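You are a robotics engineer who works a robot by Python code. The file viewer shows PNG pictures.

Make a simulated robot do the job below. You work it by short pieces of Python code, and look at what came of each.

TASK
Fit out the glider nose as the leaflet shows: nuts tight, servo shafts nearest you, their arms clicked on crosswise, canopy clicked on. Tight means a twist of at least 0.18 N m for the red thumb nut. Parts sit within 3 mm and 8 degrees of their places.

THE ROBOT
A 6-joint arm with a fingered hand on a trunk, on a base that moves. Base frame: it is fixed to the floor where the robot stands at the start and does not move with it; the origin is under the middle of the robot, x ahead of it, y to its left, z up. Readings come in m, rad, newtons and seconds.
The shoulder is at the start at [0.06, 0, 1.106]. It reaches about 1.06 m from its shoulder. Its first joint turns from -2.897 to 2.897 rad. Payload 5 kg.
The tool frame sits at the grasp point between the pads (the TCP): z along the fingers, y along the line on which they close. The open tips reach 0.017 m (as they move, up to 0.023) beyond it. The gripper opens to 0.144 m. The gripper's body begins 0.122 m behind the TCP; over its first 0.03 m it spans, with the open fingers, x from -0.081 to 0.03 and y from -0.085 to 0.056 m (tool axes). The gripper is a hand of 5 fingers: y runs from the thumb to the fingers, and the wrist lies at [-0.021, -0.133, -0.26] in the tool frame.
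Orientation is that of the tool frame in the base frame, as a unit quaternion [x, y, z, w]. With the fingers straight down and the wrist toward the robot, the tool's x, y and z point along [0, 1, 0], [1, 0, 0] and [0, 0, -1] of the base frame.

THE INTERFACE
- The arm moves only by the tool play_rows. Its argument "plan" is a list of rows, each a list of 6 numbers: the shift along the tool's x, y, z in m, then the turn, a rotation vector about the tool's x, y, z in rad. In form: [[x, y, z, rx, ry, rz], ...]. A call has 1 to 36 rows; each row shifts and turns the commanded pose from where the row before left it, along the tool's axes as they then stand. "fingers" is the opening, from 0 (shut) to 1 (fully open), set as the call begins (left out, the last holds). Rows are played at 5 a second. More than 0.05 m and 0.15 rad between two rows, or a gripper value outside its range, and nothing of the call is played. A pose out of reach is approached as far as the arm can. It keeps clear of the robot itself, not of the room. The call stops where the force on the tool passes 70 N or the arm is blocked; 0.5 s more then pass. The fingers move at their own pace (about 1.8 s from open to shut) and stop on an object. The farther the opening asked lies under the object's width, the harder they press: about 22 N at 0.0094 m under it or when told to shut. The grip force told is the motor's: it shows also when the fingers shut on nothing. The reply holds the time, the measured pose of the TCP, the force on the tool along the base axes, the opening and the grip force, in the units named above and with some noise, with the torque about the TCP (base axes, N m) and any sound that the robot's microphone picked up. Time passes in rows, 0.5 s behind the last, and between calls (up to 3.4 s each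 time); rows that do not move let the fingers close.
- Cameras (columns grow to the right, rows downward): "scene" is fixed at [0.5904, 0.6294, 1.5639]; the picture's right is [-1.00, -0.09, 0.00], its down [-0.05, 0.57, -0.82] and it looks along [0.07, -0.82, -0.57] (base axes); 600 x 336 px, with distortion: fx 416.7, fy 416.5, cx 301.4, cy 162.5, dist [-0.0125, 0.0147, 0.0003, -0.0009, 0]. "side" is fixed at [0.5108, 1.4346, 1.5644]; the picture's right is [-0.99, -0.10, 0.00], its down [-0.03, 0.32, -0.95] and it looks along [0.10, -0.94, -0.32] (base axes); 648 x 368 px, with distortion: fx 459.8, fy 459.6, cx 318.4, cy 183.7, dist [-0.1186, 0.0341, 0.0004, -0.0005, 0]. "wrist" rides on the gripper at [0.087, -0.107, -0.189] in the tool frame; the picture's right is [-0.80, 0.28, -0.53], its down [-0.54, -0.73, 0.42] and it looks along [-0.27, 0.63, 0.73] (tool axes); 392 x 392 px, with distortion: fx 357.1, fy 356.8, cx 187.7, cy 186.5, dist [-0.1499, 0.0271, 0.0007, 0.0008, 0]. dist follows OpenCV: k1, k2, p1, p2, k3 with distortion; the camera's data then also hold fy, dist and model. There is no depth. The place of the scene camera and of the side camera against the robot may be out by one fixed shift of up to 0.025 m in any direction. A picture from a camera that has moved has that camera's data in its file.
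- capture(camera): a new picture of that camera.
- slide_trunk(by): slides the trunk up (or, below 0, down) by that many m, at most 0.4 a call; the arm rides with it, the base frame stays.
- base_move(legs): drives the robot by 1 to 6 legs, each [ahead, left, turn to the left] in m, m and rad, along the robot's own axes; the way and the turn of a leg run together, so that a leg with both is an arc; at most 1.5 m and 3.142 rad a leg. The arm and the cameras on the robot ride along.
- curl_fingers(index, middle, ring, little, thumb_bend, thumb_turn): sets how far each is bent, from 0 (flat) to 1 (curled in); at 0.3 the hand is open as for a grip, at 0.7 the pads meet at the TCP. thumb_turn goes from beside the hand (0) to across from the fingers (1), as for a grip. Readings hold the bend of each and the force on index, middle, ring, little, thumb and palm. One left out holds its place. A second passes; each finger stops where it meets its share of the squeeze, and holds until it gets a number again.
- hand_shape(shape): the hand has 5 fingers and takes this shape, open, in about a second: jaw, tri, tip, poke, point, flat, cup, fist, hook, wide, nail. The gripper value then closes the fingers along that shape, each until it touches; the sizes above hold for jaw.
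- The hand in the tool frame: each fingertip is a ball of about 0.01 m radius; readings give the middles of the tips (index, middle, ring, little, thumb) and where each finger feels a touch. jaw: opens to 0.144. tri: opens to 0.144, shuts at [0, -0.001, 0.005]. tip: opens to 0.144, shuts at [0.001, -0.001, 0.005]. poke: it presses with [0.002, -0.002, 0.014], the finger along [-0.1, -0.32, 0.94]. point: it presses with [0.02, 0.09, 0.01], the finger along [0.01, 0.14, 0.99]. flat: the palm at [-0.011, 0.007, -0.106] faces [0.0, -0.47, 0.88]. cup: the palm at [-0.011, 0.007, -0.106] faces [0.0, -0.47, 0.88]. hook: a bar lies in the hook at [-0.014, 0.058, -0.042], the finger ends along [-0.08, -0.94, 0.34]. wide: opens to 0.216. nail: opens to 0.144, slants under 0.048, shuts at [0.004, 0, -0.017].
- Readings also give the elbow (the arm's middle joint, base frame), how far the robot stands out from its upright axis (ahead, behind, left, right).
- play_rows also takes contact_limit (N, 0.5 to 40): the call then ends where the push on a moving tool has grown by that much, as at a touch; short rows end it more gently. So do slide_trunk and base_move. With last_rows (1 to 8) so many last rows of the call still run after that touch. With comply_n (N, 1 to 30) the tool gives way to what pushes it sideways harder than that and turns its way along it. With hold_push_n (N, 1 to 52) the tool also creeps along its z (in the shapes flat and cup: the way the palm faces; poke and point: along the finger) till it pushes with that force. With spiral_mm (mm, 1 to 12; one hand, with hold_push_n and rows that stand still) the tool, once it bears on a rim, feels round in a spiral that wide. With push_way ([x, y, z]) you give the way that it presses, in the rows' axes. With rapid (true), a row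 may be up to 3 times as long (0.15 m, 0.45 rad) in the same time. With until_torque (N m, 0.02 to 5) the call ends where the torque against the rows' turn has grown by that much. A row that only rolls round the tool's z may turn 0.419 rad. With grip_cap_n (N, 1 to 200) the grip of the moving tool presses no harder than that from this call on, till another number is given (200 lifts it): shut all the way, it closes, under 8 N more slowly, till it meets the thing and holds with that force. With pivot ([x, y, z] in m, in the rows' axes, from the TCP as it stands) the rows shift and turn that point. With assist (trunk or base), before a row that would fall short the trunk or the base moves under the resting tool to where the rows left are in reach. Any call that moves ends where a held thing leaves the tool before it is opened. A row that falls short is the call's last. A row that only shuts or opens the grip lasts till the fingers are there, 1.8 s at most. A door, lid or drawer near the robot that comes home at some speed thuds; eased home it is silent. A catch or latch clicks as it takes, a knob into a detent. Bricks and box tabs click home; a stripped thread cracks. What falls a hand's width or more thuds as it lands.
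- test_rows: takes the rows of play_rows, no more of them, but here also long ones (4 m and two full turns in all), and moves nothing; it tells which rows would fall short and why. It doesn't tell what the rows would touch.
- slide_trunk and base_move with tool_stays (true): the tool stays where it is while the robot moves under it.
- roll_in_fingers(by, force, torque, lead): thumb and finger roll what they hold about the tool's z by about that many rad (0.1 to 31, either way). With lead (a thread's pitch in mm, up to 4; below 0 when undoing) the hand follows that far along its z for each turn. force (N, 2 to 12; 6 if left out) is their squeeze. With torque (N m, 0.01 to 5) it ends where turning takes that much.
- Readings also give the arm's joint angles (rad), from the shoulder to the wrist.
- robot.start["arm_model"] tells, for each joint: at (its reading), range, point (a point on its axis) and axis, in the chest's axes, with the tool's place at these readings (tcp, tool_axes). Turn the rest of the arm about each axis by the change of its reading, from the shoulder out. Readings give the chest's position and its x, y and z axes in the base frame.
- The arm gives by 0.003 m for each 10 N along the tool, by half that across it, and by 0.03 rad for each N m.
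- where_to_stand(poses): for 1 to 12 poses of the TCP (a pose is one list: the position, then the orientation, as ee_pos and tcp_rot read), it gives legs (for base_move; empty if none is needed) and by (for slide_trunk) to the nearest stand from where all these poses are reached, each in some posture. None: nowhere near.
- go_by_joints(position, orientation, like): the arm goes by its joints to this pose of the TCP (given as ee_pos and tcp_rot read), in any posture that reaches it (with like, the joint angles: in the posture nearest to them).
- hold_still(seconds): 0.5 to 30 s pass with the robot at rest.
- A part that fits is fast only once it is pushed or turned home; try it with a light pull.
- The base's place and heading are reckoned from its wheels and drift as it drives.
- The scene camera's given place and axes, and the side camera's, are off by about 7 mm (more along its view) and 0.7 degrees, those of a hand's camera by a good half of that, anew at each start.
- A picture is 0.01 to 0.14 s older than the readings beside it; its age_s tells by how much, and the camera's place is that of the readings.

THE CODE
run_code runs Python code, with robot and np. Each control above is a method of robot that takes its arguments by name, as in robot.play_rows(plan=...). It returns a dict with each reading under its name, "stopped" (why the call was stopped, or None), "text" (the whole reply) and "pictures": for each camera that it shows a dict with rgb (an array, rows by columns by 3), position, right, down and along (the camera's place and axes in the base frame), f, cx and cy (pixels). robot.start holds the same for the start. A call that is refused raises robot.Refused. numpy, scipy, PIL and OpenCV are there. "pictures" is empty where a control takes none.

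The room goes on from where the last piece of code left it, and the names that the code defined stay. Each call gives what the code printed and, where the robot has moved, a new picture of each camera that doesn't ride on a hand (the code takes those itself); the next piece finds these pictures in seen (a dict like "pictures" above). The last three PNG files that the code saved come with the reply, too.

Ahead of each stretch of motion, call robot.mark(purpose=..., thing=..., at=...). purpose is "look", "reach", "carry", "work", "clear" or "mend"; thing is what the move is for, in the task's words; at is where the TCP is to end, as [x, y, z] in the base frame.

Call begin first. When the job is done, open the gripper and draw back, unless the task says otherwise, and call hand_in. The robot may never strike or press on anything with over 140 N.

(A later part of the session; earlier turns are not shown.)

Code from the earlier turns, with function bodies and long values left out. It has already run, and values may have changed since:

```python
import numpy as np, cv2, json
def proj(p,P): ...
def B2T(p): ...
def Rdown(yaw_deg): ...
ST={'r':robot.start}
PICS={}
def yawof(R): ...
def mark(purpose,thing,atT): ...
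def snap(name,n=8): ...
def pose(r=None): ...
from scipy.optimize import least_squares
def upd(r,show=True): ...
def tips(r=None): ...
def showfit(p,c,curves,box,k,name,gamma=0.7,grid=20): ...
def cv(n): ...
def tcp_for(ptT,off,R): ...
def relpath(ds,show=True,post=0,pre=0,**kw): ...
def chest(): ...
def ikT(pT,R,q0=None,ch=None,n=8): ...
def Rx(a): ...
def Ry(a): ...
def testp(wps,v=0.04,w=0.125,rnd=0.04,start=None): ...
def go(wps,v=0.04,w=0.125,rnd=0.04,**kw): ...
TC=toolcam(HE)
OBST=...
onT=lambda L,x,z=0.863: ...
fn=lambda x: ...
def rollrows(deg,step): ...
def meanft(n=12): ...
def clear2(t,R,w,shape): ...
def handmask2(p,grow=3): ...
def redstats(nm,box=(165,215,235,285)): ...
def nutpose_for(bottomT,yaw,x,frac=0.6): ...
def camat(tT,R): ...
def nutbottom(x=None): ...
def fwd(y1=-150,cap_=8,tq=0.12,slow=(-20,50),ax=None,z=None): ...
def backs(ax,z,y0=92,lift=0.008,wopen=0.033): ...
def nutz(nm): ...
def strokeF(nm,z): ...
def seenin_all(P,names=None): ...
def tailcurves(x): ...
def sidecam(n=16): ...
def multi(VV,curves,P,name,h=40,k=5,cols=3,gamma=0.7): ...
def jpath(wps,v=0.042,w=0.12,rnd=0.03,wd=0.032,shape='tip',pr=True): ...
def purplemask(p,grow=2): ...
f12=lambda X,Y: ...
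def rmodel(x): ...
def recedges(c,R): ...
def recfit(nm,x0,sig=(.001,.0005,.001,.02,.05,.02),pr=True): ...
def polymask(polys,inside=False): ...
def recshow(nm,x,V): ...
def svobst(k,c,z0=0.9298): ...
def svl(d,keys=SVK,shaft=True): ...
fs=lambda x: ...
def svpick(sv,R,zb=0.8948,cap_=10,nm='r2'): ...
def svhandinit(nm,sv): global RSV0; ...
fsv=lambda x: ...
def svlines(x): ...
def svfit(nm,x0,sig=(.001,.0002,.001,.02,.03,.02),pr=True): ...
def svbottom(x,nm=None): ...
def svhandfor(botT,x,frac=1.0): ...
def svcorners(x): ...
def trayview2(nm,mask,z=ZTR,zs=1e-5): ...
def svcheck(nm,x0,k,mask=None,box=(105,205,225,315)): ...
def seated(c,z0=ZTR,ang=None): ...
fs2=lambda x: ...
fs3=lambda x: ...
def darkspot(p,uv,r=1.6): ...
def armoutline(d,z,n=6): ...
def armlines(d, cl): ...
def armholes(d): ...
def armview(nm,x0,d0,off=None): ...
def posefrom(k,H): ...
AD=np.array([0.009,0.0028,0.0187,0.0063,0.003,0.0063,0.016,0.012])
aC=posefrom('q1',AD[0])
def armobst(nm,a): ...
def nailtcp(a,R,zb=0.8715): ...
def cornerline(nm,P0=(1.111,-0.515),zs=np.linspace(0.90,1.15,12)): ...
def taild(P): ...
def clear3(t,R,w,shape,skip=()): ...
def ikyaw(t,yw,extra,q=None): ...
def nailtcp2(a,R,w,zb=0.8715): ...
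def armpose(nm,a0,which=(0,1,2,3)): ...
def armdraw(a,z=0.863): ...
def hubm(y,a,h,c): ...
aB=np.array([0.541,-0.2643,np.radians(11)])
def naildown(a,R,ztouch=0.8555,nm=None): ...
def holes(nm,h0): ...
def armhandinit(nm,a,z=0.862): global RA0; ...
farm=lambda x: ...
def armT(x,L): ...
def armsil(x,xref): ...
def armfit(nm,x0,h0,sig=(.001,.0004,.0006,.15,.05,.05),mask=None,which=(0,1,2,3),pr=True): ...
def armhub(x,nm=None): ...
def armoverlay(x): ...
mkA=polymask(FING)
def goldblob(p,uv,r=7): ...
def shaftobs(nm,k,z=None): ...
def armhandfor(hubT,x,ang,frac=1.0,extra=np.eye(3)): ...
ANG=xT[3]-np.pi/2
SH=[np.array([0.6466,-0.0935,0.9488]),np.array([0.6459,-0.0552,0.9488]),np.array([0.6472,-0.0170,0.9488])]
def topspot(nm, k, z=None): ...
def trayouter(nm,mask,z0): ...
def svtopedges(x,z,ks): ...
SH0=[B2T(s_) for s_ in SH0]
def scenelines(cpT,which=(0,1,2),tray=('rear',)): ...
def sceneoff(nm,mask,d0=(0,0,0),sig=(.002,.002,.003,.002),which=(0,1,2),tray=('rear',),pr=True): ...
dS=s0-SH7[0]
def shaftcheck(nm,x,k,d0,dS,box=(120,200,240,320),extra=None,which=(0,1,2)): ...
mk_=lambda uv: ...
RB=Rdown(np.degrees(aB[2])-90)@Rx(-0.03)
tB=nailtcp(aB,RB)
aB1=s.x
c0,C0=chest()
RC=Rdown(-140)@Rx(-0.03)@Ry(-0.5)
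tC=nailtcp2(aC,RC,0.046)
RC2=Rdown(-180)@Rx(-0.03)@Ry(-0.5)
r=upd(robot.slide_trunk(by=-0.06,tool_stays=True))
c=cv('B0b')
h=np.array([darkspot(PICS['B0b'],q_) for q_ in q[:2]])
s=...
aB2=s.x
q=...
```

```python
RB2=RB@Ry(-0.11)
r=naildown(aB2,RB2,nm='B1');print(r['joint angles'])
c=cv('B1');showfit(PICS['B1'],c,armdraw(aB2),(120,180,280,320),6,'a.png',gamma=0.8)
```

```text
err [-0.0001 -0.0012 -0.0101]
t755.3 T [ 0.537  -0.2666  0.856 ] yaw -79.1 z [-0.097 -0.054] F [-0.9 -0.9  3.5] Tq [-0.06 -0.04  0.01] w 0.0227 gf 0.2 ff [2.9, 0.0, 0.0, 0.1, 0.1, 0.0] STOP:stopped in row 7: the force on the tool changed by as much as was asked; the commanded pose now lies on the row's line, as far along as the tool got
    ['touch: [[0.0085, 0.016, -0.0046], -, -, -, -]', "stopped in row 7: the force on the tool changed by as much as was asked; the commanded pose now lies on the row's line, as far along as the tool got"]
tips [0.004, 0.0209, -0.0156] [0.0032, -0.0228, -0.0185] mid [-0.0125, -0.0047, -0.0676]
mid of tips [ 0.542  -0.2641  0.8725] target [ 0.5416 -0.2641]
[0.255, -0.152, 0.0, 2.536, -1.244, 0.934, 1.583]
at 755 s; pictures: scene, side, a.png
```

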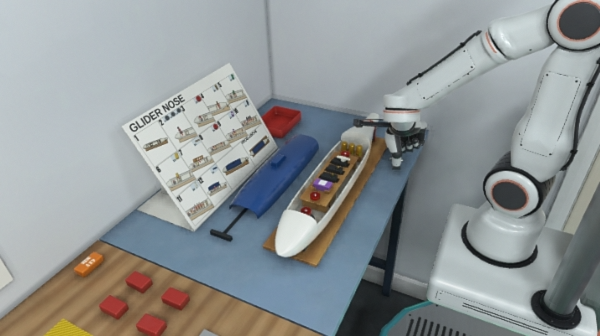

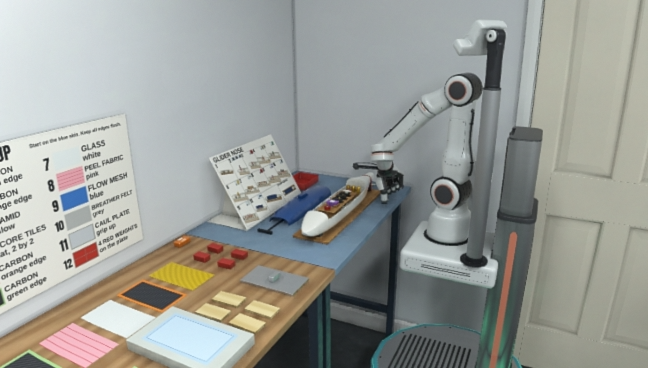

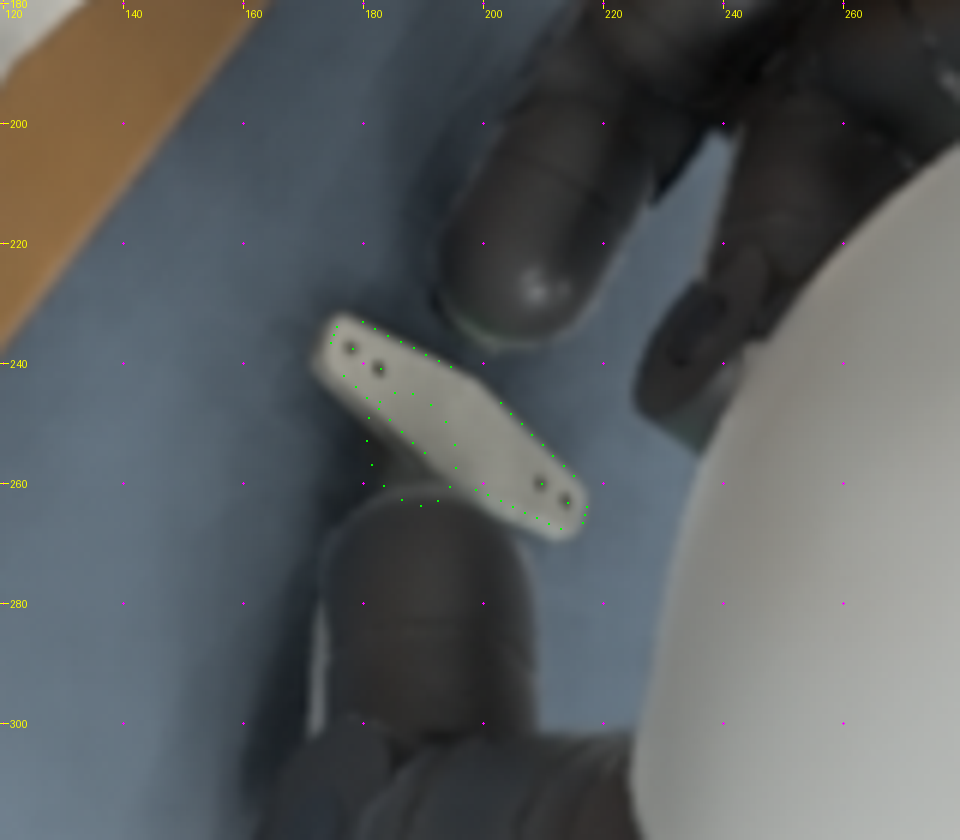

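```python
r=upd(robot.play_rows(plan=[[0.]*6]*6,hold_push_n=3,fingers=0,grip_cap_n=5));tips();snap('B2')
aB3=armpose('B2',aB2,which=(0,1,3))
c=cv('B2');showfit(PICS['B2'],c,armdraw(aB3),(130,190,260,310),7,'a.png',gamma=0.8)
```

```text
t757.5 T [ 0.5369 -0.2667  0.8557] yaw -79.1 z [-0.098 -0.052] F [ 0.1 -0.1  3.3] Tq [-0.04 -0.01 -0.01] w 0.0081 gf 5.0 ff [5.8, 0.1, 0.0, 0.1, 4.0, 0.0] 
    ['mean force: [-0.05, -0.38, 2.79]', 'touch: [[0.0048, 0.0058, -0.0122], -, -, -, [0.0033, -0.0084, -0.0154]]']
tips [0.0047, 0.0126, -0.0153] [0.003, -0.0157, -0.0179] mid [-0.0121, -0.0041, -0.0806]
B2 arm [ 0.541  -0.2638  0.182 ] 10.4 res 0.09
at 757 s; pictures: scene, side, a.png
```

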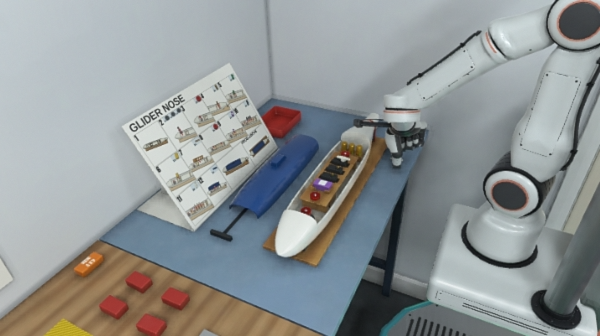

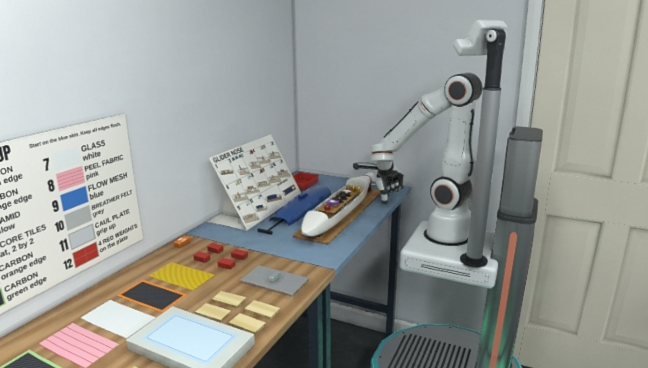

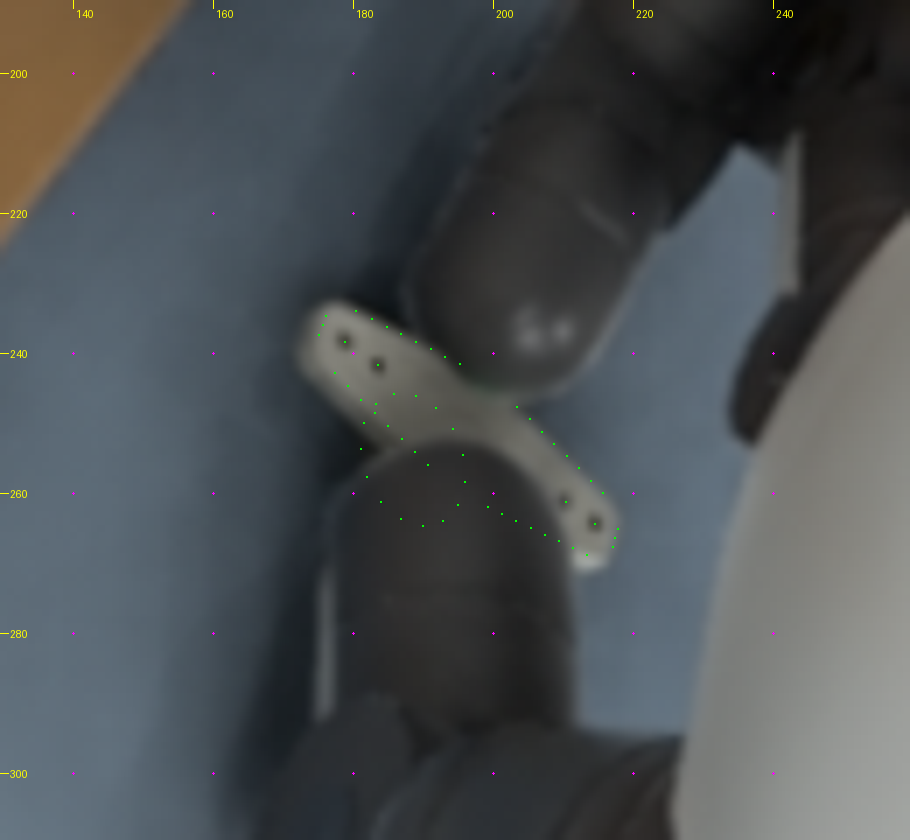

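```python
x0=armhandinit('B2',aB3);print(x0)
mark('carry','servo arm',[SH[2][0],SH[2][1],0.945])
r=relpath([[0,0,0.002],[0,0,0.003],[0,0,0.004],[0,0,0.004]]);tips();snap('B3')
h0=proj(TC,armT(x0,armholes(AD)));print(h0)
print(holes('B3',h0[[0,1,3]]))
showfit(PICS['B3'],TC,armoverlay(x0),(130,190,260,310),7,'a.png',gamma=0.8)
```

```text
[ 0.003  -0.0016 -0.0155  0.      0.      0.    ]
t758.5 T [ 0.5373 -0.2671  0.8679] yaw -79.1 z [-0.098 -0.051] F [-0.3 -0.3  0.5] Tq [-0.03 -0.02 -0.01] w 0.0078 gf 4.9 ff [2.9, 0.0, 0.1, 0.0, 2.8, 0.0] 
    ['touch: [[0.0044, 0.0047, -0.0144], -, -, -, [0.0031, -0.0078, -0.0147]]']
tips [0.0047, 0.0126, -0.0153] [0.003, -0.0157, -0.0179] mid [-0.0121, -0.0041, -0.0806]
[[177.8421 238.7486]
 [182.5081 242.1523]
 [209.265  261.5804]
 [213.5197 264.6556]]
[[178.0151 238.4949]
 [182.745  242.1948]
 [213.5379 264.5675]]
at 759 s; pictures: scene, side, a.png
```

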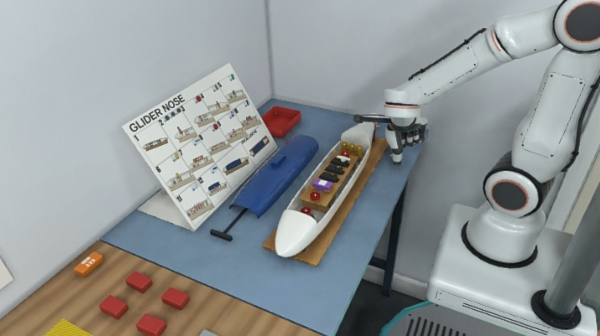

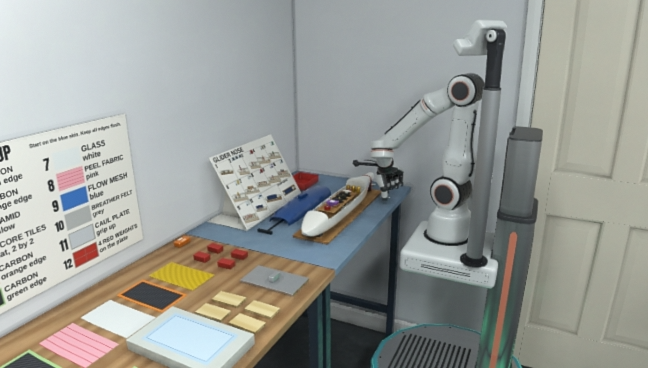

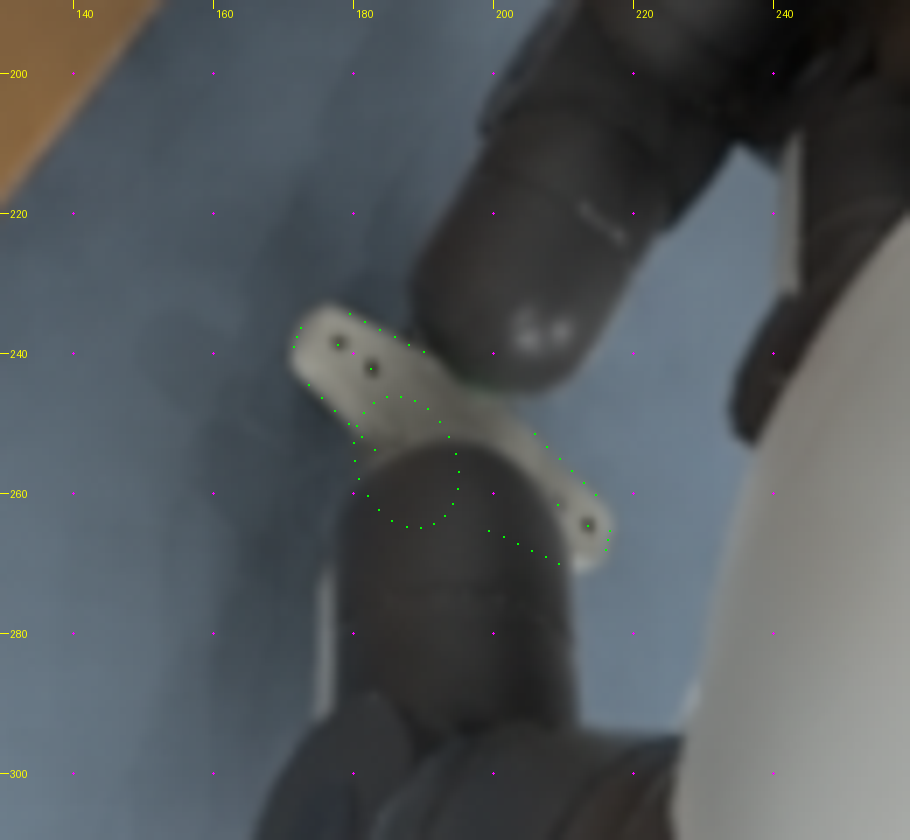

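```python
print('ANG',ANG, list(OBST.keys()) if isinstance(OBST,dict) else OBST)
xB,hB=armfit('B3',x0,h0[[0,1,3]],sig=(.001,.0004,.001,.1,.05,.05),mask=mkA,which=(0,1,3))
print(armhub(xB,'B3'))
S2=np.array([SH[2][0],SH[2][1],0.9485]) if len(SH[2])==2 else np.array(SH[2]);print(S2,SH,SH0)
tS,RS=armhandfor(S2,xB,ANG,extra=Rx(0.025));print(tS,yawof(RS),B2T(RS[:,2]))
print(clear2(tS-[0,0,0.0045],RS,0.008,'nail')[:6]);print(clear2(tS-[0,0,0.0045],RS,0.022,'nail')[:6])
p0=B2T(pose()[0])
wps=[(p0+[0.002,0.004,0.04],None),([0.575,-0.17,0.965],Rdown(-84)@Rx(-0.03)@Ry(-0.11)),(tS+[-0.035,-0.02,0.03],RS),(tS+[-0.017,-0.002,0.012],RS)]
jpath(wps,v=0.032,w=0.1,rnd=0.03,wd=0.008,shape='nail')
```

```text
ANG 0.004382180823903514 ['wallR', 'wallB', 'table', 'board', 'redbox', 'hoodN', 'hoodR1', 'hoodR2', 'tail', 'rimN', 'rimF', 'canopy', 'slug1', 'slug3', 'studR', 'studF', 'nose1', 'nose2', 'nose3', 'slug2', 'formF', 'Ttool', 'brk1', 'brk2', 'hullF', 'canopy2', 'nutF', 'nutR', 'rec', 'S2', 'S2s', 'S1', 'S1s', 'S0', 'S0s', 'band', 'armB', 'armC', 'A0']
B3 arm [ 0.0031 -0.0017 -0.0157  0.0546 -0.0048  0.0003] sd [0.0002 0.0003 0.0005 0.0299 0.0065 0.0056] n 22
(array([ 0.5415, -0.2636,  0.8744]), array([ 0.0058, -0.0551,  0.9985]), np.float64(10.473190072285952))
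[ 0.6472 -0.017   0.9488] [array([ 0.6466, -0.0935,  0.9488]), array([ 0.6459, -0.0552,  0.9488]), array([ 0.6472, -0.017 ,  0.9488])] [array([ 0.6465, -0.0927,  0.9495]), array([ 0.6458, -0.055 ,  0.9495]), array([ 0.6471, -0.0181,  0.9495])]
[ 0.6424 -0.0199  0.9424] -89.29822440552982 [-0.11   -0.0631 -0.9919]
[(1, 'rec', 'th1'), (2, 'S2s', 'th1'), (3, 'S2', 'th1'), (6, 'S1s', 'idx1'), (8, 'S1', 'idx1'), (10, 'brk1', 'th1')]
[(-1, 'rec', 'th1'), (2, 'S1s', 'idx1'), (4, 'S1', 'idx1'), (6, 'S2', 'th1'), (8, 'S2s', 'th1'), (9, 'brk1', 'th1')]
[ 0.5382 -0.2653  0.886 ] -79 [ 0.25 -0.22  2.5  -1.19  1.01  1.45] 0.07 [(21, 'armB', 'idx1'), (37, 'hoodR1', 'palm')]
[ 0.5436 -0.2517  0.9122] -80 [ 0.2  -0.26  2.46 -1.16  1.11  1.38] 0.11 [(40, 'hoodR1', 'idx3'), (46, 'armB', 'idx1')]
[ 0.5533 -0.2267  0.9302] -81 [ 0.11 -0.27  2.42 -1.15  1.24  1.36] 0.12 [(34, 'hoodR1', 'idx2'), (49, 'hoodR2', 'idx2')]
[ 0.5634 -0.2002  0.9465] -82 [ 0.02 -0.25  2.36 -1.15  1.36  1.36] 0.12 [(31, 'hoodR1', 'idx1'), (54, 'rimN', 'th1')]
[ 0.5734 -0.1722  0.9606] -84 [-0.06 -0.23  2.31 -1.16  1.47  1.37] 0.11 [(33, 'hoodR1', 'idx1'), (50, 'rimN', 'th1')]
[ 0.582  -0.142   0.9666] -85 [-0.15 -0.19  2.26 -1.16  1.57  1.41] 0.09 [(44, 'A0', 'th1'), (47, 'hoodR1', 'idx1')]
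[ 0.5901 -0.1096  0.9684] -86 [-0.24 -0.14  2.21 -1.17  1.65  1.45] 0.09 [(36, 'A0', 'th1'), (45, 'rimN', 'idx1')]
[ 0.5981 -0.0772  0.9703] -88 [-0.32 -0.08  2.15 -1.17  1.73  1.49] 0.08 [(32, 'A0', 'idx1'), (45, 'S0s', 'idx1')]
[ 0.6077 -0.0473  0.969 ] -89 [-0.38 -0.02  2.09 -1.17  1.79  1.53] 0.06 [(34, 'A0', 'idx1'), (37, 'S1s', 'idx1')]
[ 0.6187 -0.0286  0.9611] -89 [-0.41  0.04  2.04 -1.17  1.8   1.56] 0.06 [(24, 'S2s', 'th1'), (26, 'S1s', 'idx1')]
[ 0.6254 -0.0219  0.9544] -89 [-0.42  0.07  2.02 -1.16  1.79  1.57] 0.03 [(16, 'S2s', 'th1'), (17, 'rec', 'th1')]
max dq 0.12 min q2 -0.27 [(16, 'S2s', 'th1'), (17, 'rec', 'th1'), (19, 'S2', 'th1'), (21, 'S1s', 'idx1'), (21, 'armB', 'idx1')] (True, 'every row is in reach\n')
at 759 s; pictures: scene, side
```

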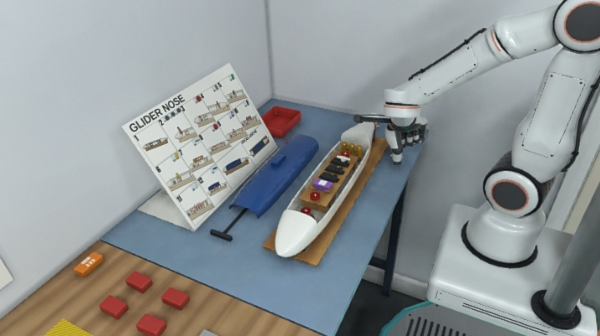

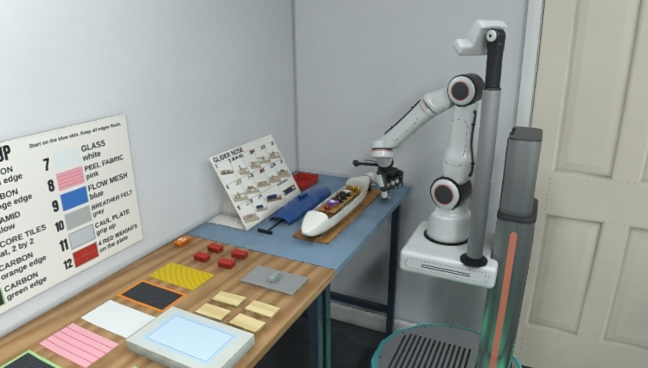

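```python
OBST.pop('armB',None)
tS,RS=armhandfor(S2,xB,ANG,extra=Rx(0.035))
wps=[(p0+[0.002,0.004,0.04],None),([0.575,-0.17,0.965],Rdown(-84)@Rx(-0.03)@Ry(-0.11)),(tS+[-0.035,-0.02,0.03],RS),(tS+[-0.017,-0.002,0.012],RS)]
mark('carry','servo arm',tS)
r=go(wps,v=0.032,w=0.1,rnd=0.03);snap('B4')
xB,hB=armfit('B4',xB,hB,sig=(.001,.0004,.001,.05,.05,.05),mask=mkA,which=(0,1,3));print(hB)
d,s_,hb=shaftcheck('B4',xB,2,np.zeros(4),dS,box=(110,170,260,320))
```

```text
t761.2 T [ 0.6253 -0.0219  0.9538] yaw -89.0 z [-0.117 -0.056] F [0.4 1.1 0.7] Tq [ 0.02 -0.02  0.03] w 0.0077 gf 5.2 ff [2.9, 0.0, 0.0, 0.0, 2.9, 0.0] 
    ['touch: [[0.0042, 0.0051, -0.0126], -, -, -, [0.0032, -0.0069, -0.0139]]']
B4 arm [ 0.0032 -0.0017 -0.0157  0.0883 -0.0042  0.0016] sd [0.0003 0.0003 0.0005 0.0267 0.0065 0.0057] n 21
[[177.8171 238.5484]
 [182.6095 242.146 ]
 [213.4532 264.5138]]
fit [ 0.0026  0.0018 -0.0007  0.0009] sd [0.0001 0.0002 0.0002 0.0014] n 111 med px 0.26257447328288885
shaft [ 0.6491 -0.0163  0.9487] hub [ 0.6302 -0.0187  0.9603] off mm [-18.9  -2.4  11.5] axis [ 0.008 -0.066  0.998] ang 0.6
at 761 s; pictures: scene, side, a.png
```

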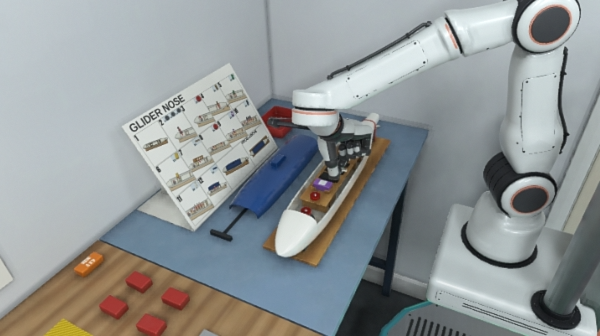

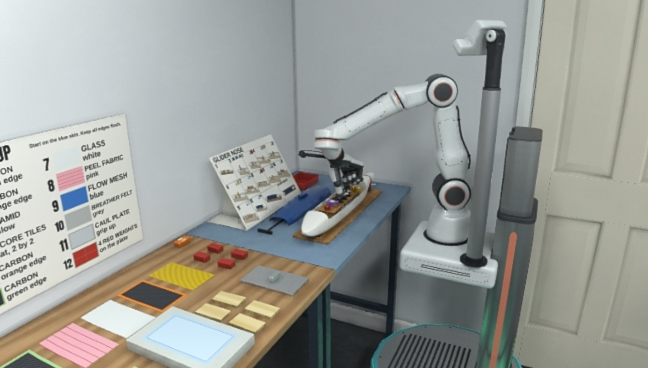

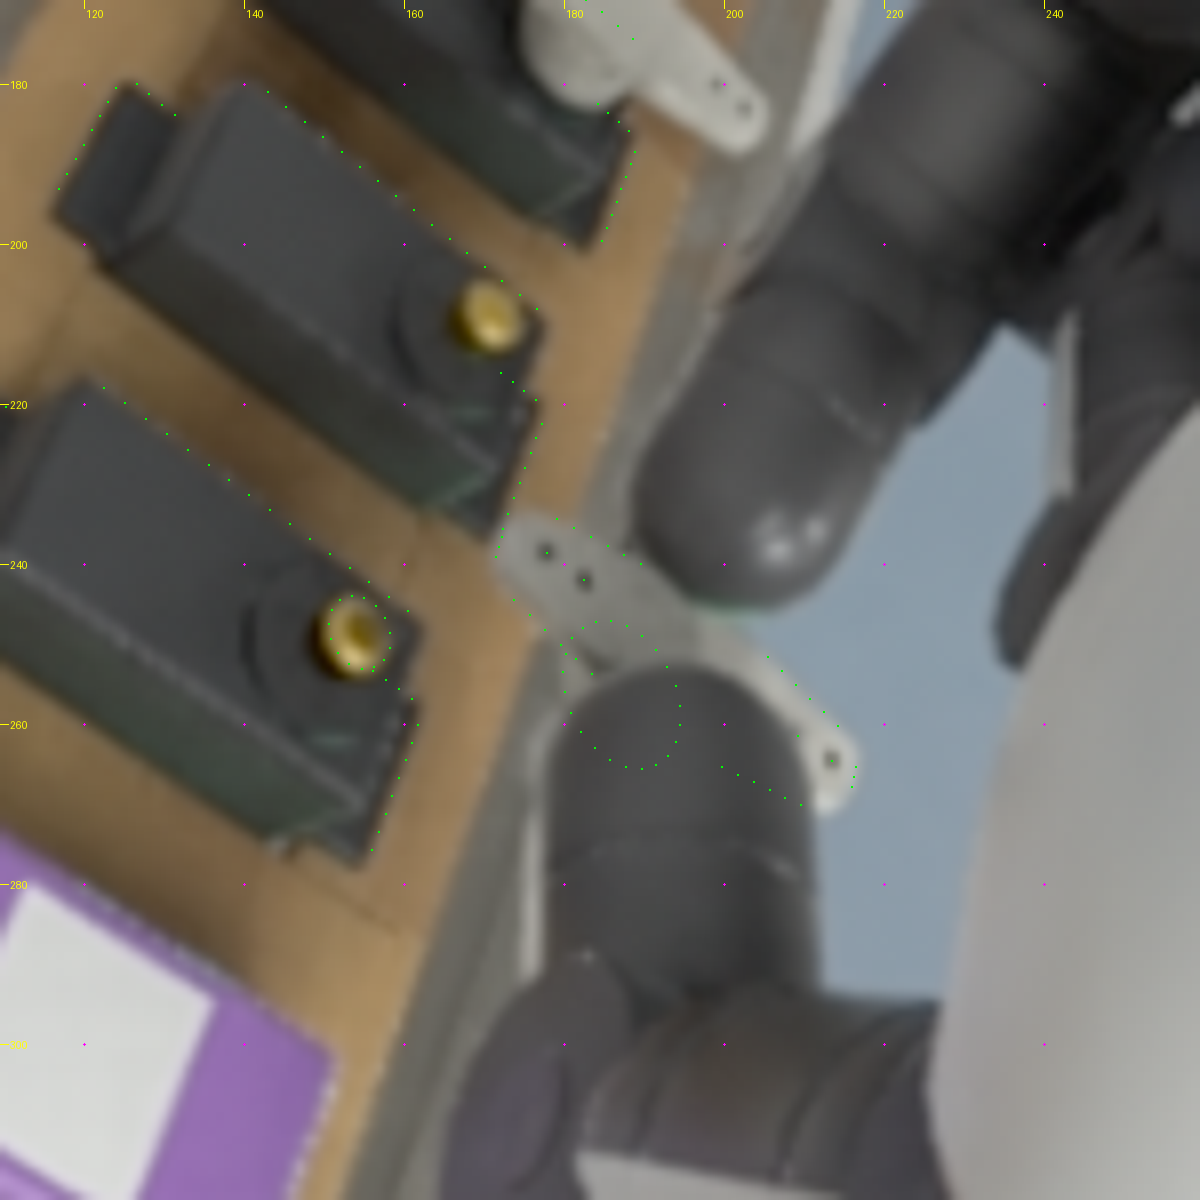

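```python
for nm in ('B2','B3','B4'):
    x_,h_=armfit(nm,x0,hB,sig=(.001,.0004,.001,.15,.05,.05),mask=mkA,which=(0,1,3))
print([k for k in PICS if k[0] in 'Aa'][-15:])
ims=[]
from PIL import Image
for nm in ('B2','B3','B4'):
    im=PICS[nm]['rgbf'][225:280,160:225];im=(np.clip(im/255,0,1)**0.6*255).astype(np.uint8);ims.append(cv2.resize(im,None,fx=8,fy=8,interpolation=cv2.INTER_CUBIC))
Image.fromarray(np.hstack(ims)).save('b.png')
```

```text
B2 arm [ 0.0029 -0.0015 -0.0163  0.0225 -0.0025  0.0002] sd [0.0003 0.0003 0.0005 0.0333 0.0065 0.0054] n 19
B3 arm [ 0.0031 -0.0017 -0.0157  0.0595 -0.0048  0.0003] sd [0.0002 0.0003 0.0005 0.0306 0.0065 0.0056] n 22
B4 arm [ 0.0031 -0.0016 -0.0156  0.0991 -0.0031  0.001 ] sd [0.0003 0.0003 0.0005 0.0305 0.0064 0.0057] n 21
['a1', 'a1b', 'a2', 'a3', 'a4', 'a5', 'a6', 'a7', 'a8', 'a9', 'a10', 'a11', 'a12']
at 761 s; pictures: b.png
```

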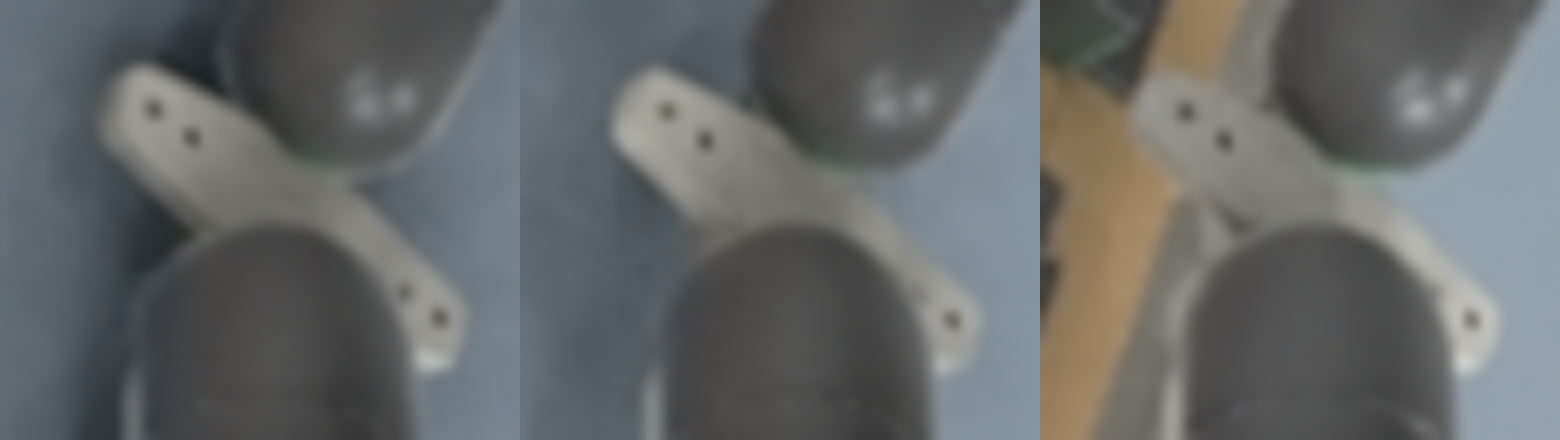

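```python
xB=np.array([0.0031,-0.0017,-0.0157,0.05,-0.004,0.001])
c_,R_,_,_=farm(xB);print('hub bottom tool',c_-R_[:,2]*AD[0],R_[:,2])
hb,axs,an=armhub(xB,'B4');print(hb,axs,an)
tS,RS=armhandfor(s_+[0,0,0.002],xB,ANG,extra=Rx(0.015));print(tS,yawof(RS),B2T(RS[:,2]))
print(clear2(tS-[0,0,0.0065],RS,0.008,'nail')[:4])
r=go([(tS+[-0.004,0,0.004],RS),(tS,RS)],v=0.008,w=0.05,rnd=0.005);snap('B5')
print(holes('B5',hB)-hB)
d,s_,hb=shaftcheck('B5',xB,2,d,dS,box=(130,190,250,310))
```

```text
hub bottom tool [ 0.0041 -0.0024 -0.0071] [-0.1098  0.0825 -0.9905]
[ 0.6301 -0.019   0.9602] [ 0.0078 -0.0278  0.9996] 0.5220806993905743
[ 0.6443 -0.0193  0.9443] -89.34416971964919 [-0.1092 -0.0683 -0.9917]
[(0, 'rec', 'th1'), (2, 'S2s', 'idx1'), (3, 'S2', 'idx1'), (6, 'S1s', 'idx1')]
t762.4 T [ 0.6435 -0.0183  0.9439] yaw -89.7 z [-0.104 -0.066] F [ 0.5 -0.2  0.5] Tq [-0.02 -0.02 -0.02] w 0.0074 gf 5.1 ff [3.3, 0.0, 0.1, 0.0, 3.4, 0.0] 
    ['touch: [[0.0043, 0.0044, -0.0133], -, -, -, [0.0032, -0.0074, -0.0145]]']
[[-0.3137  0.9981]
 [-0.4265  0.8163]
 [-0.133  -0.1253]]
fit [ 0.0019  0.0021 -0.0006  0.0025] sd [0.0001 0.0003 0.0002 0.0015] n 68 med px 0.17901104571292778
shaft [ 0.6484 -0.016   0.9488] hub [ 0.6482 -0.0154  0.9504] off mm [-0.1  0.6  1.5] axis [-0.006 -0.016  1.   ] ang -0.1
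at 762 s; pictures: scene, side, a.png
```

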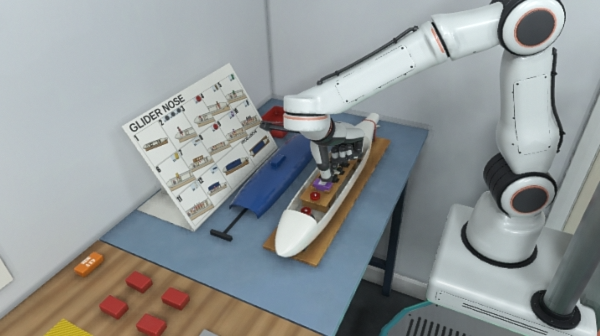

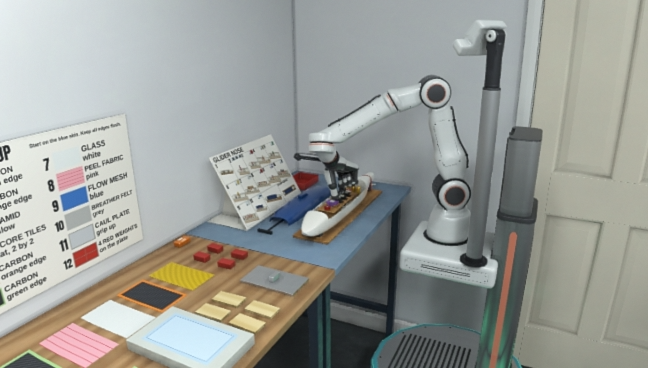

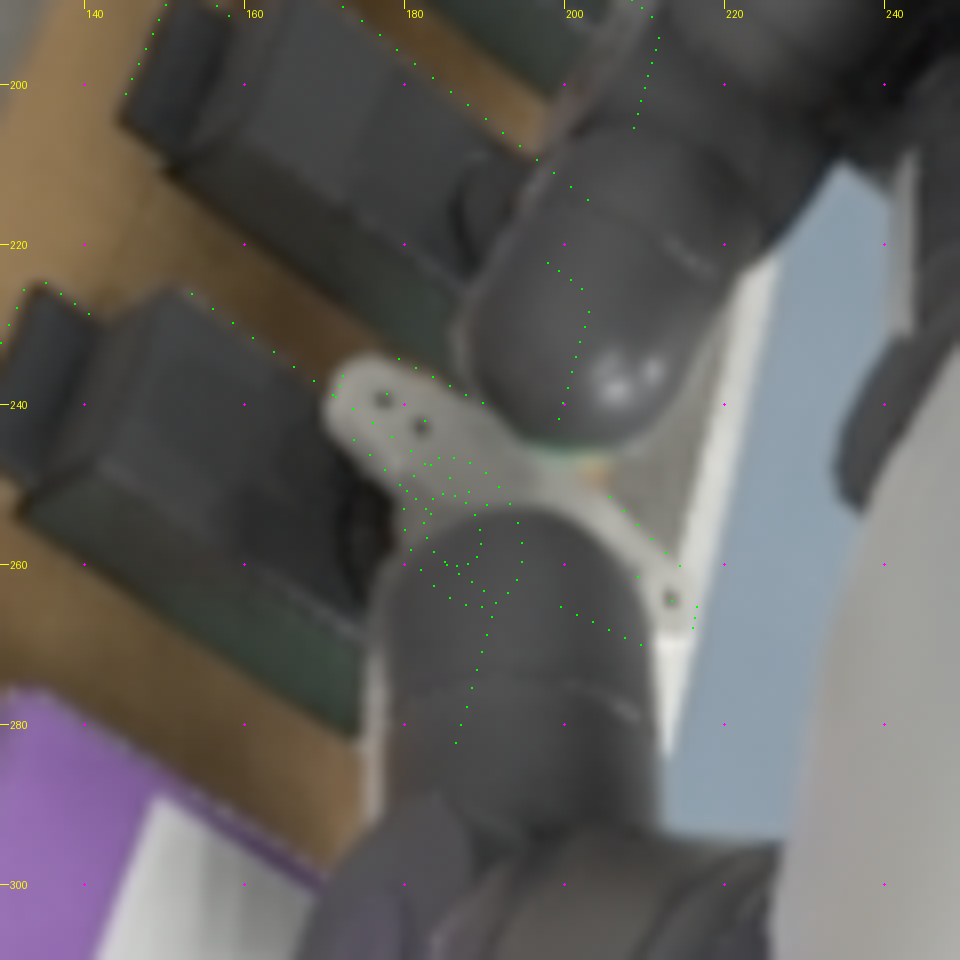

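```python
for ax in np.eye(3): print((proj(TC,armT(xB,armholes(AD))+ax*0.001)-proj(TC,armT(xB,armholes(AD))))[0])
xB5,hB5=armfit('B5',xB,hB,sig=(.001,.0004,.001,.1,.05,.05),mask=mkA,which=(0,1,3))
print(armhub(xB5,'B5'),s_)
showfit(PICS['B5'],TC,armoverlay(xB5),(155,220,230,280),14,'a.png',gamma=0.7)
print(ST['r']['text'])
```

```text
[-1.2752 -0.8014]
[ 0.4726 -1.2867]
[-0.8251  0.4947]
B5 arm [ 0.0031 -0.0019 -0.0154  0.0266 -0.0063  0.029 ] sd [0.0003 0.0003 0.0005 0.0336 0.0068 0.0054] n 20
(array([ 0.6482, -0.0155,  0.9501]), array([-0.008 ,  0.007 ,  0.9999]), np.float64(1.520472839497578)) [ 0.6484 -0.016   0.9488]
t: 762.4
ee_pos: [0.5962, -0.2421, 0.9426]
tcp_rot: [0.982, -0.177, -0.057, 0.024]
ft_force: [0.4, -0.4, 0.5]
ft_torque: [-0.02, -0.01, -0.02]
grip_width: 0.0074
gripper_force: 5.1
shape: nail
bend: [0.74, 1.0, 1.0, 1.0, 0.52, 1.0]
finger forces: [3.3, 0.0, 0.1, 0.0, 3.4, 0.0]
fingertips: [[0.0048, 0.0118, -0.0164], [-0.0121, -0.0041, -0.0806], [-0.0348, -0.0087, -0.0909], [-0.0513, -0.0085, -0.0976], [0.003, -0.0157, -0.0179]]
touch: [[0.0043, 0.0044, -0.0133], -, -, -, [0.0032, -0.0074, -0.0145]]
joint angles: [-0.412, 0.127, 0.0, 1.983, -1.155, 1.77, 1.597]
elbow: [0.2811, -0.1235, 1.3737]
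joints allow a turn about the tool's z of: [2.094, -1.571]
trunk travel left (down, up): [-0.436, 0.154]
robot x, y, heading: [0.142, -0.1086, -0.359]
stands out: [0.599, 0.319, 0.319, 0.319]
chest position: [0.1419, -0.1071, 1.0271]
chest axes: [[0.936, -0.3519, -0.0007], [0.3519, 0.936, -0.0008], [0.0009, 0.0005, 1.0]]
at 762 s; pictures: a.png
```

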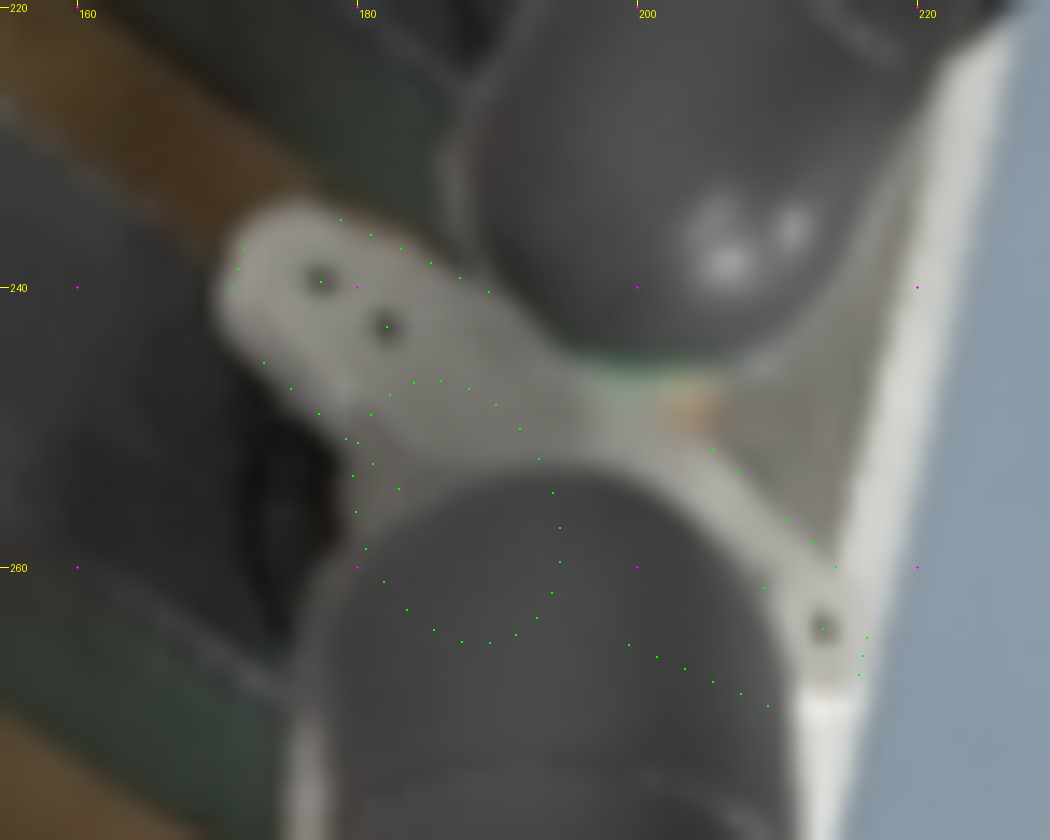

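```python
xB,hB=xB5,hB5
mark('work','servo arm',B2T(pose()[0])-[0,0,0.006])
r=relpath([[0.0002,-0.0005,-0.0005]]+[[0,0,-0.001]]*6,contact_limit=2.5);snap('B6')
xB6,hB6=armfit('B6',xB,hB,sig=(.001,.0004,.001,.1,.05,.05),mask=mkA,which=(0,1,3))
d6,s6,hb=shaftcheck('B6',xB6,2,d,dS,box=(130,190,250,310))
```

```text
t764.2 T [ 0.6445 -0.0189  0.9375] yaw -89.7 z [-0.103 -0.067] F [ 0.  -0.6  1.1] Tq [-0.03 -0.05  0.  ] w 0.0075 gf 5.0 ff [4.3, 0.1, 0.0, 0.0, 3.9, 0.0] 
    ['touch: [[0.0042, 0.0054, -0.0141], -, -, -, [0.0034, -0.008, -0.0137]]']
B6 arm [ 0.0028 -0.002  -0.0161  0.0152  0.0389  0.0491] sd [0.0003 0.0003 0.0005 0.0333 0.007  0.0053] n 23
fit [ 0.0027  0.0025 -0.0007  0.0022] sd [0.0001 0.0003 0.0002 0.0015] n 67 med px 0.18752118703304527
shaft [ 0.6492 -0.0156  0.9488] hub [ 0.6487 -0.0161  0.9444] off mm [-0.5 -0.4 -4.4] axis [0.036 0.019 0.999] ang 2.6
at 764 s; pictures: scene, side, a.png
```

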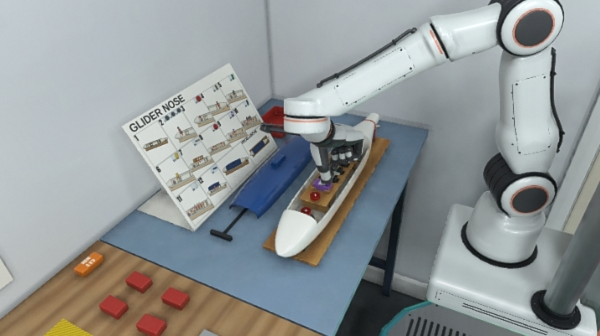

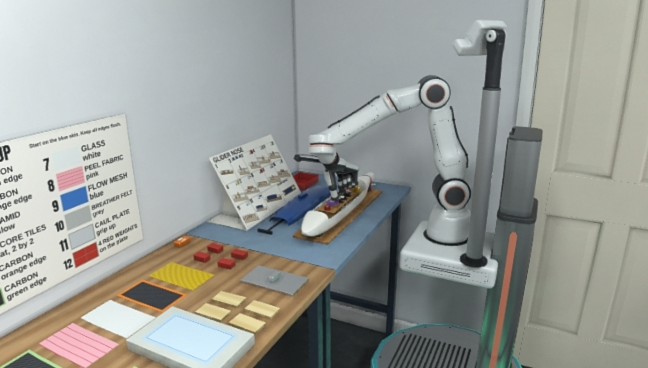

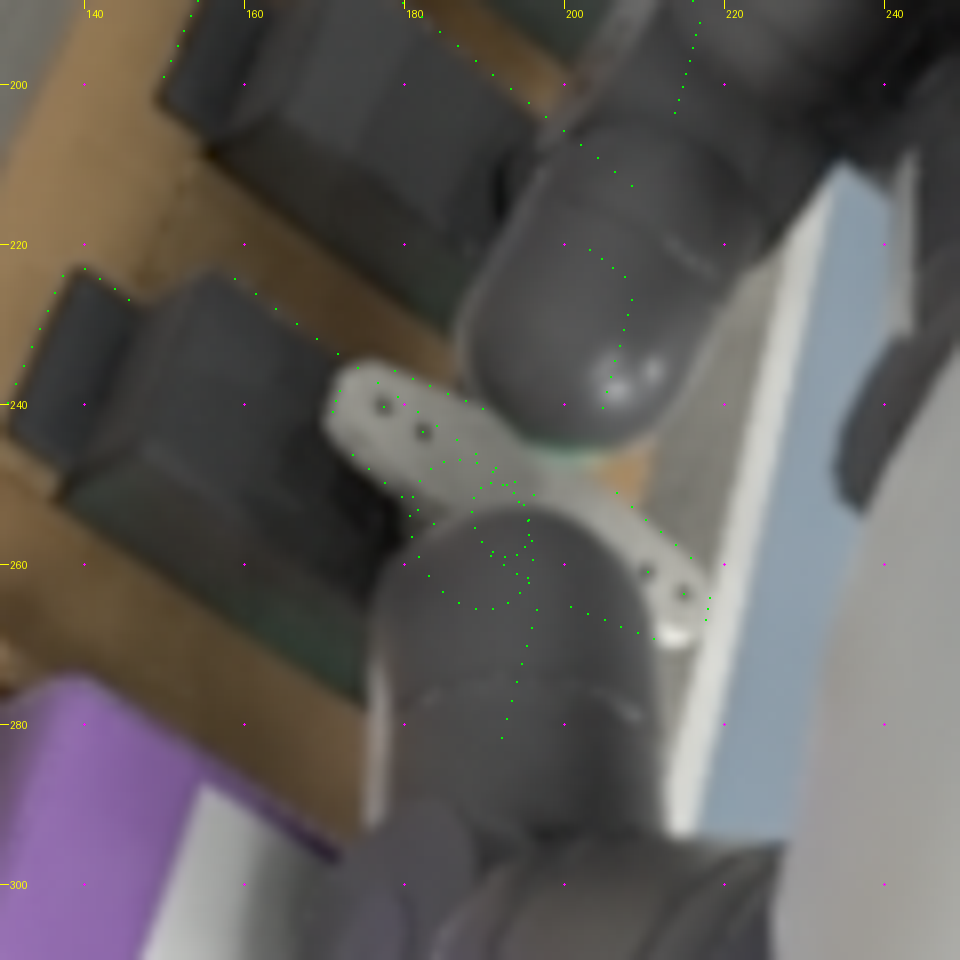

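```python
r=relpath([[0,0,-0.0007]]*4,contact_limit=3);snap('B7')
xB7,hB7=armfit('B7',xB6,hB6,sig=(.001,.0004,.001,.1,.05,.05),mask=mkA,which=(0,1,3))
d7,s7,hb=shaftcheck('B7',xB7,2,d6,dS,box=(130,190,250,310))
```

```text
t765.3 T [ 0.6446 -0.0202  0.9363] yaw -89.7 z [-0.103 -0.066] F [-1.7  0.9  3.8] Tq [ 0.02 -0.02 -0.01] w 0.0077 gf 5.4 ff [4.7, 0.1, 0.0, 0.0, 5.8, 0.0] 
    ['touch: [[0.0033, 0.0054, -0.0142], -, -, -, [0.0025, -0.008, -0.0136]]', 'heard: snap']
B7 arm [ 0.0022 -0.002  -0.0167  0.055  -0.0019  0.0609] sd [0.0003 0.0003 0.0005 0.0323 0.0066 0.0052] n 19
fit [ 0.0023  0.0015 -0.0007  0.0013] sd [0.0001 0.0003 0.0002 0.0015] n 66 med px 0.16321067068901446
shaft [ 0.6488 -0.0166  0.9488] hub [ 0.6485 -0.0169  0.9438] off mm [-0.3 -0.3 -4.9] axis [-0.003 -0.022  1.   ] ang 3.3
at 765 s; pictures: scene, side, a.png
```

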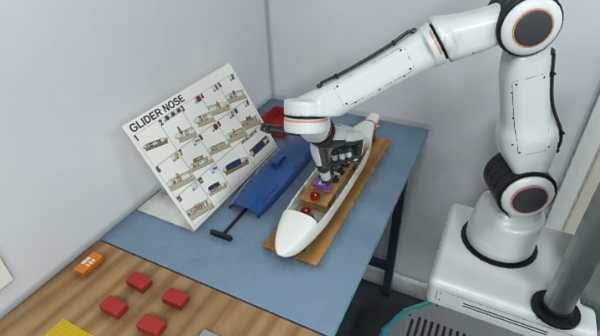

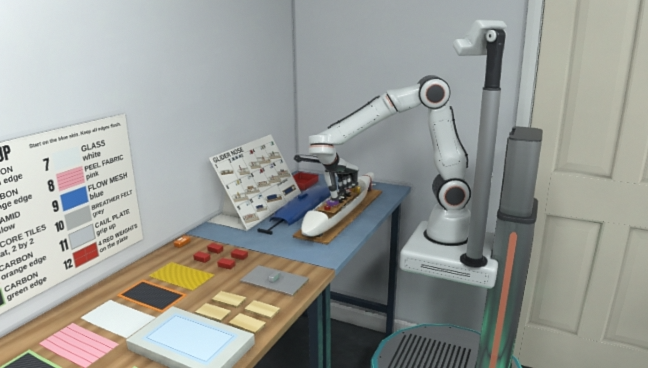

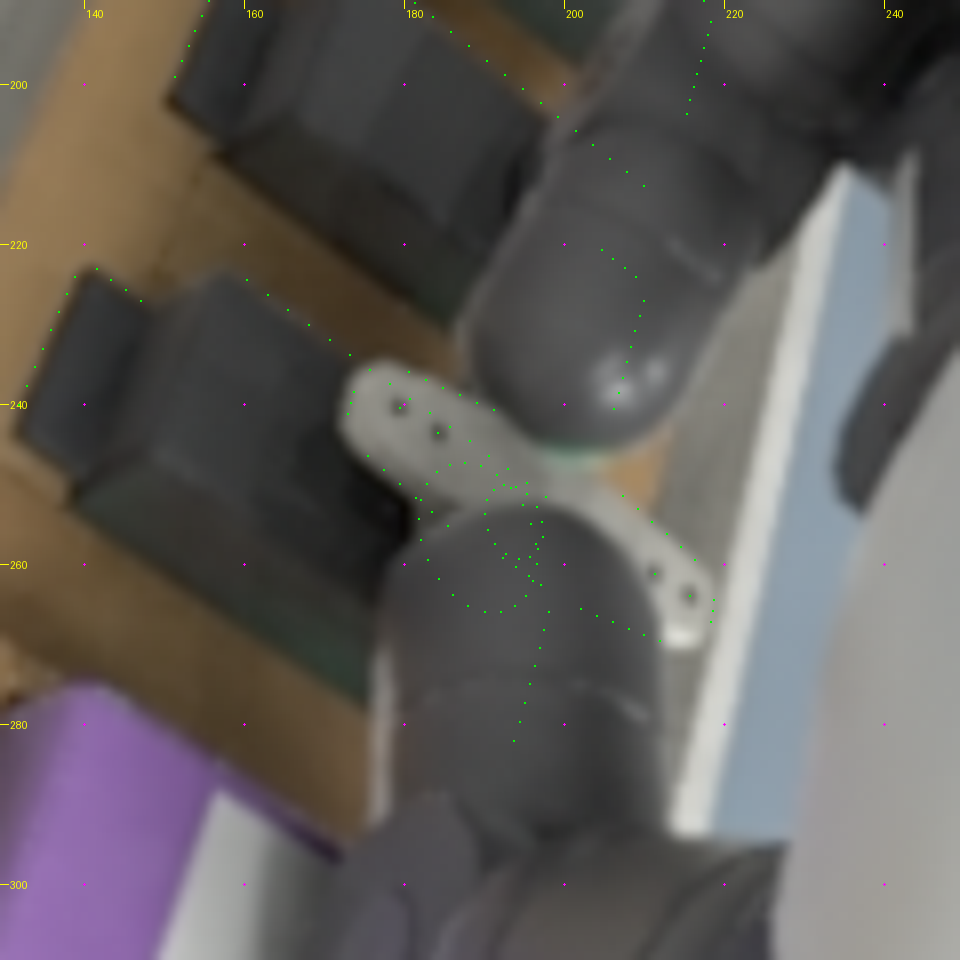

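```python
r=relpath([[-0.0003,0.0003,0.0015],[0,0,0.0015],[0,0,0.001]],post=0);snap('B8')
xB8,hB8=armfit('B8',xB7,hB7,sig=(.001,.0004,.001,.1,.05,.05),mask=mkA,which=(0,1,3))
d8,s8,hb=shaftcheck('B8',xB8,2,d7,dS,box=(100,170,250,310),which=(0,1))
```

```text
t766.2 T [ 0.6439 -0.0194  0.939 ] yaw -89.7 z [-0.103 -0.066] F [-0.2 -0.2 -0.1] Tq [-0.01  0.01  0.02] w 0.0062 gf 2.7 ff [2.2, 0.0, 0.0, 0.0, 2.2, 0.0] 
    ['touch: [[0.0033, 0.0052, -0.0121], -, -, -, [0.003, -0.0086, -0.0138]]']
B8 arm [ 0.0032 -0.0019 -0.0173  0.0738  0.0879  0.0853] sd [0.0003 0.0003 0.0005 0.0524 0.0077 0.006 ] n 12
fit [ 0.0024  0.0013 -0.0005  0.0006] sd [0.0001 0.0003 0.0003 0.0018] n 53 med px 0.19255482633481225
shaft [ 0.6489 -0.0168  0.9489] hub [ 0.648  -0.016   0.9471] off mm [-0.9  0.8 -1.8] axis [ 0.088 -0.037  0.995] ang 4.8
at 766 s; pictures: scene, side, a.png
```

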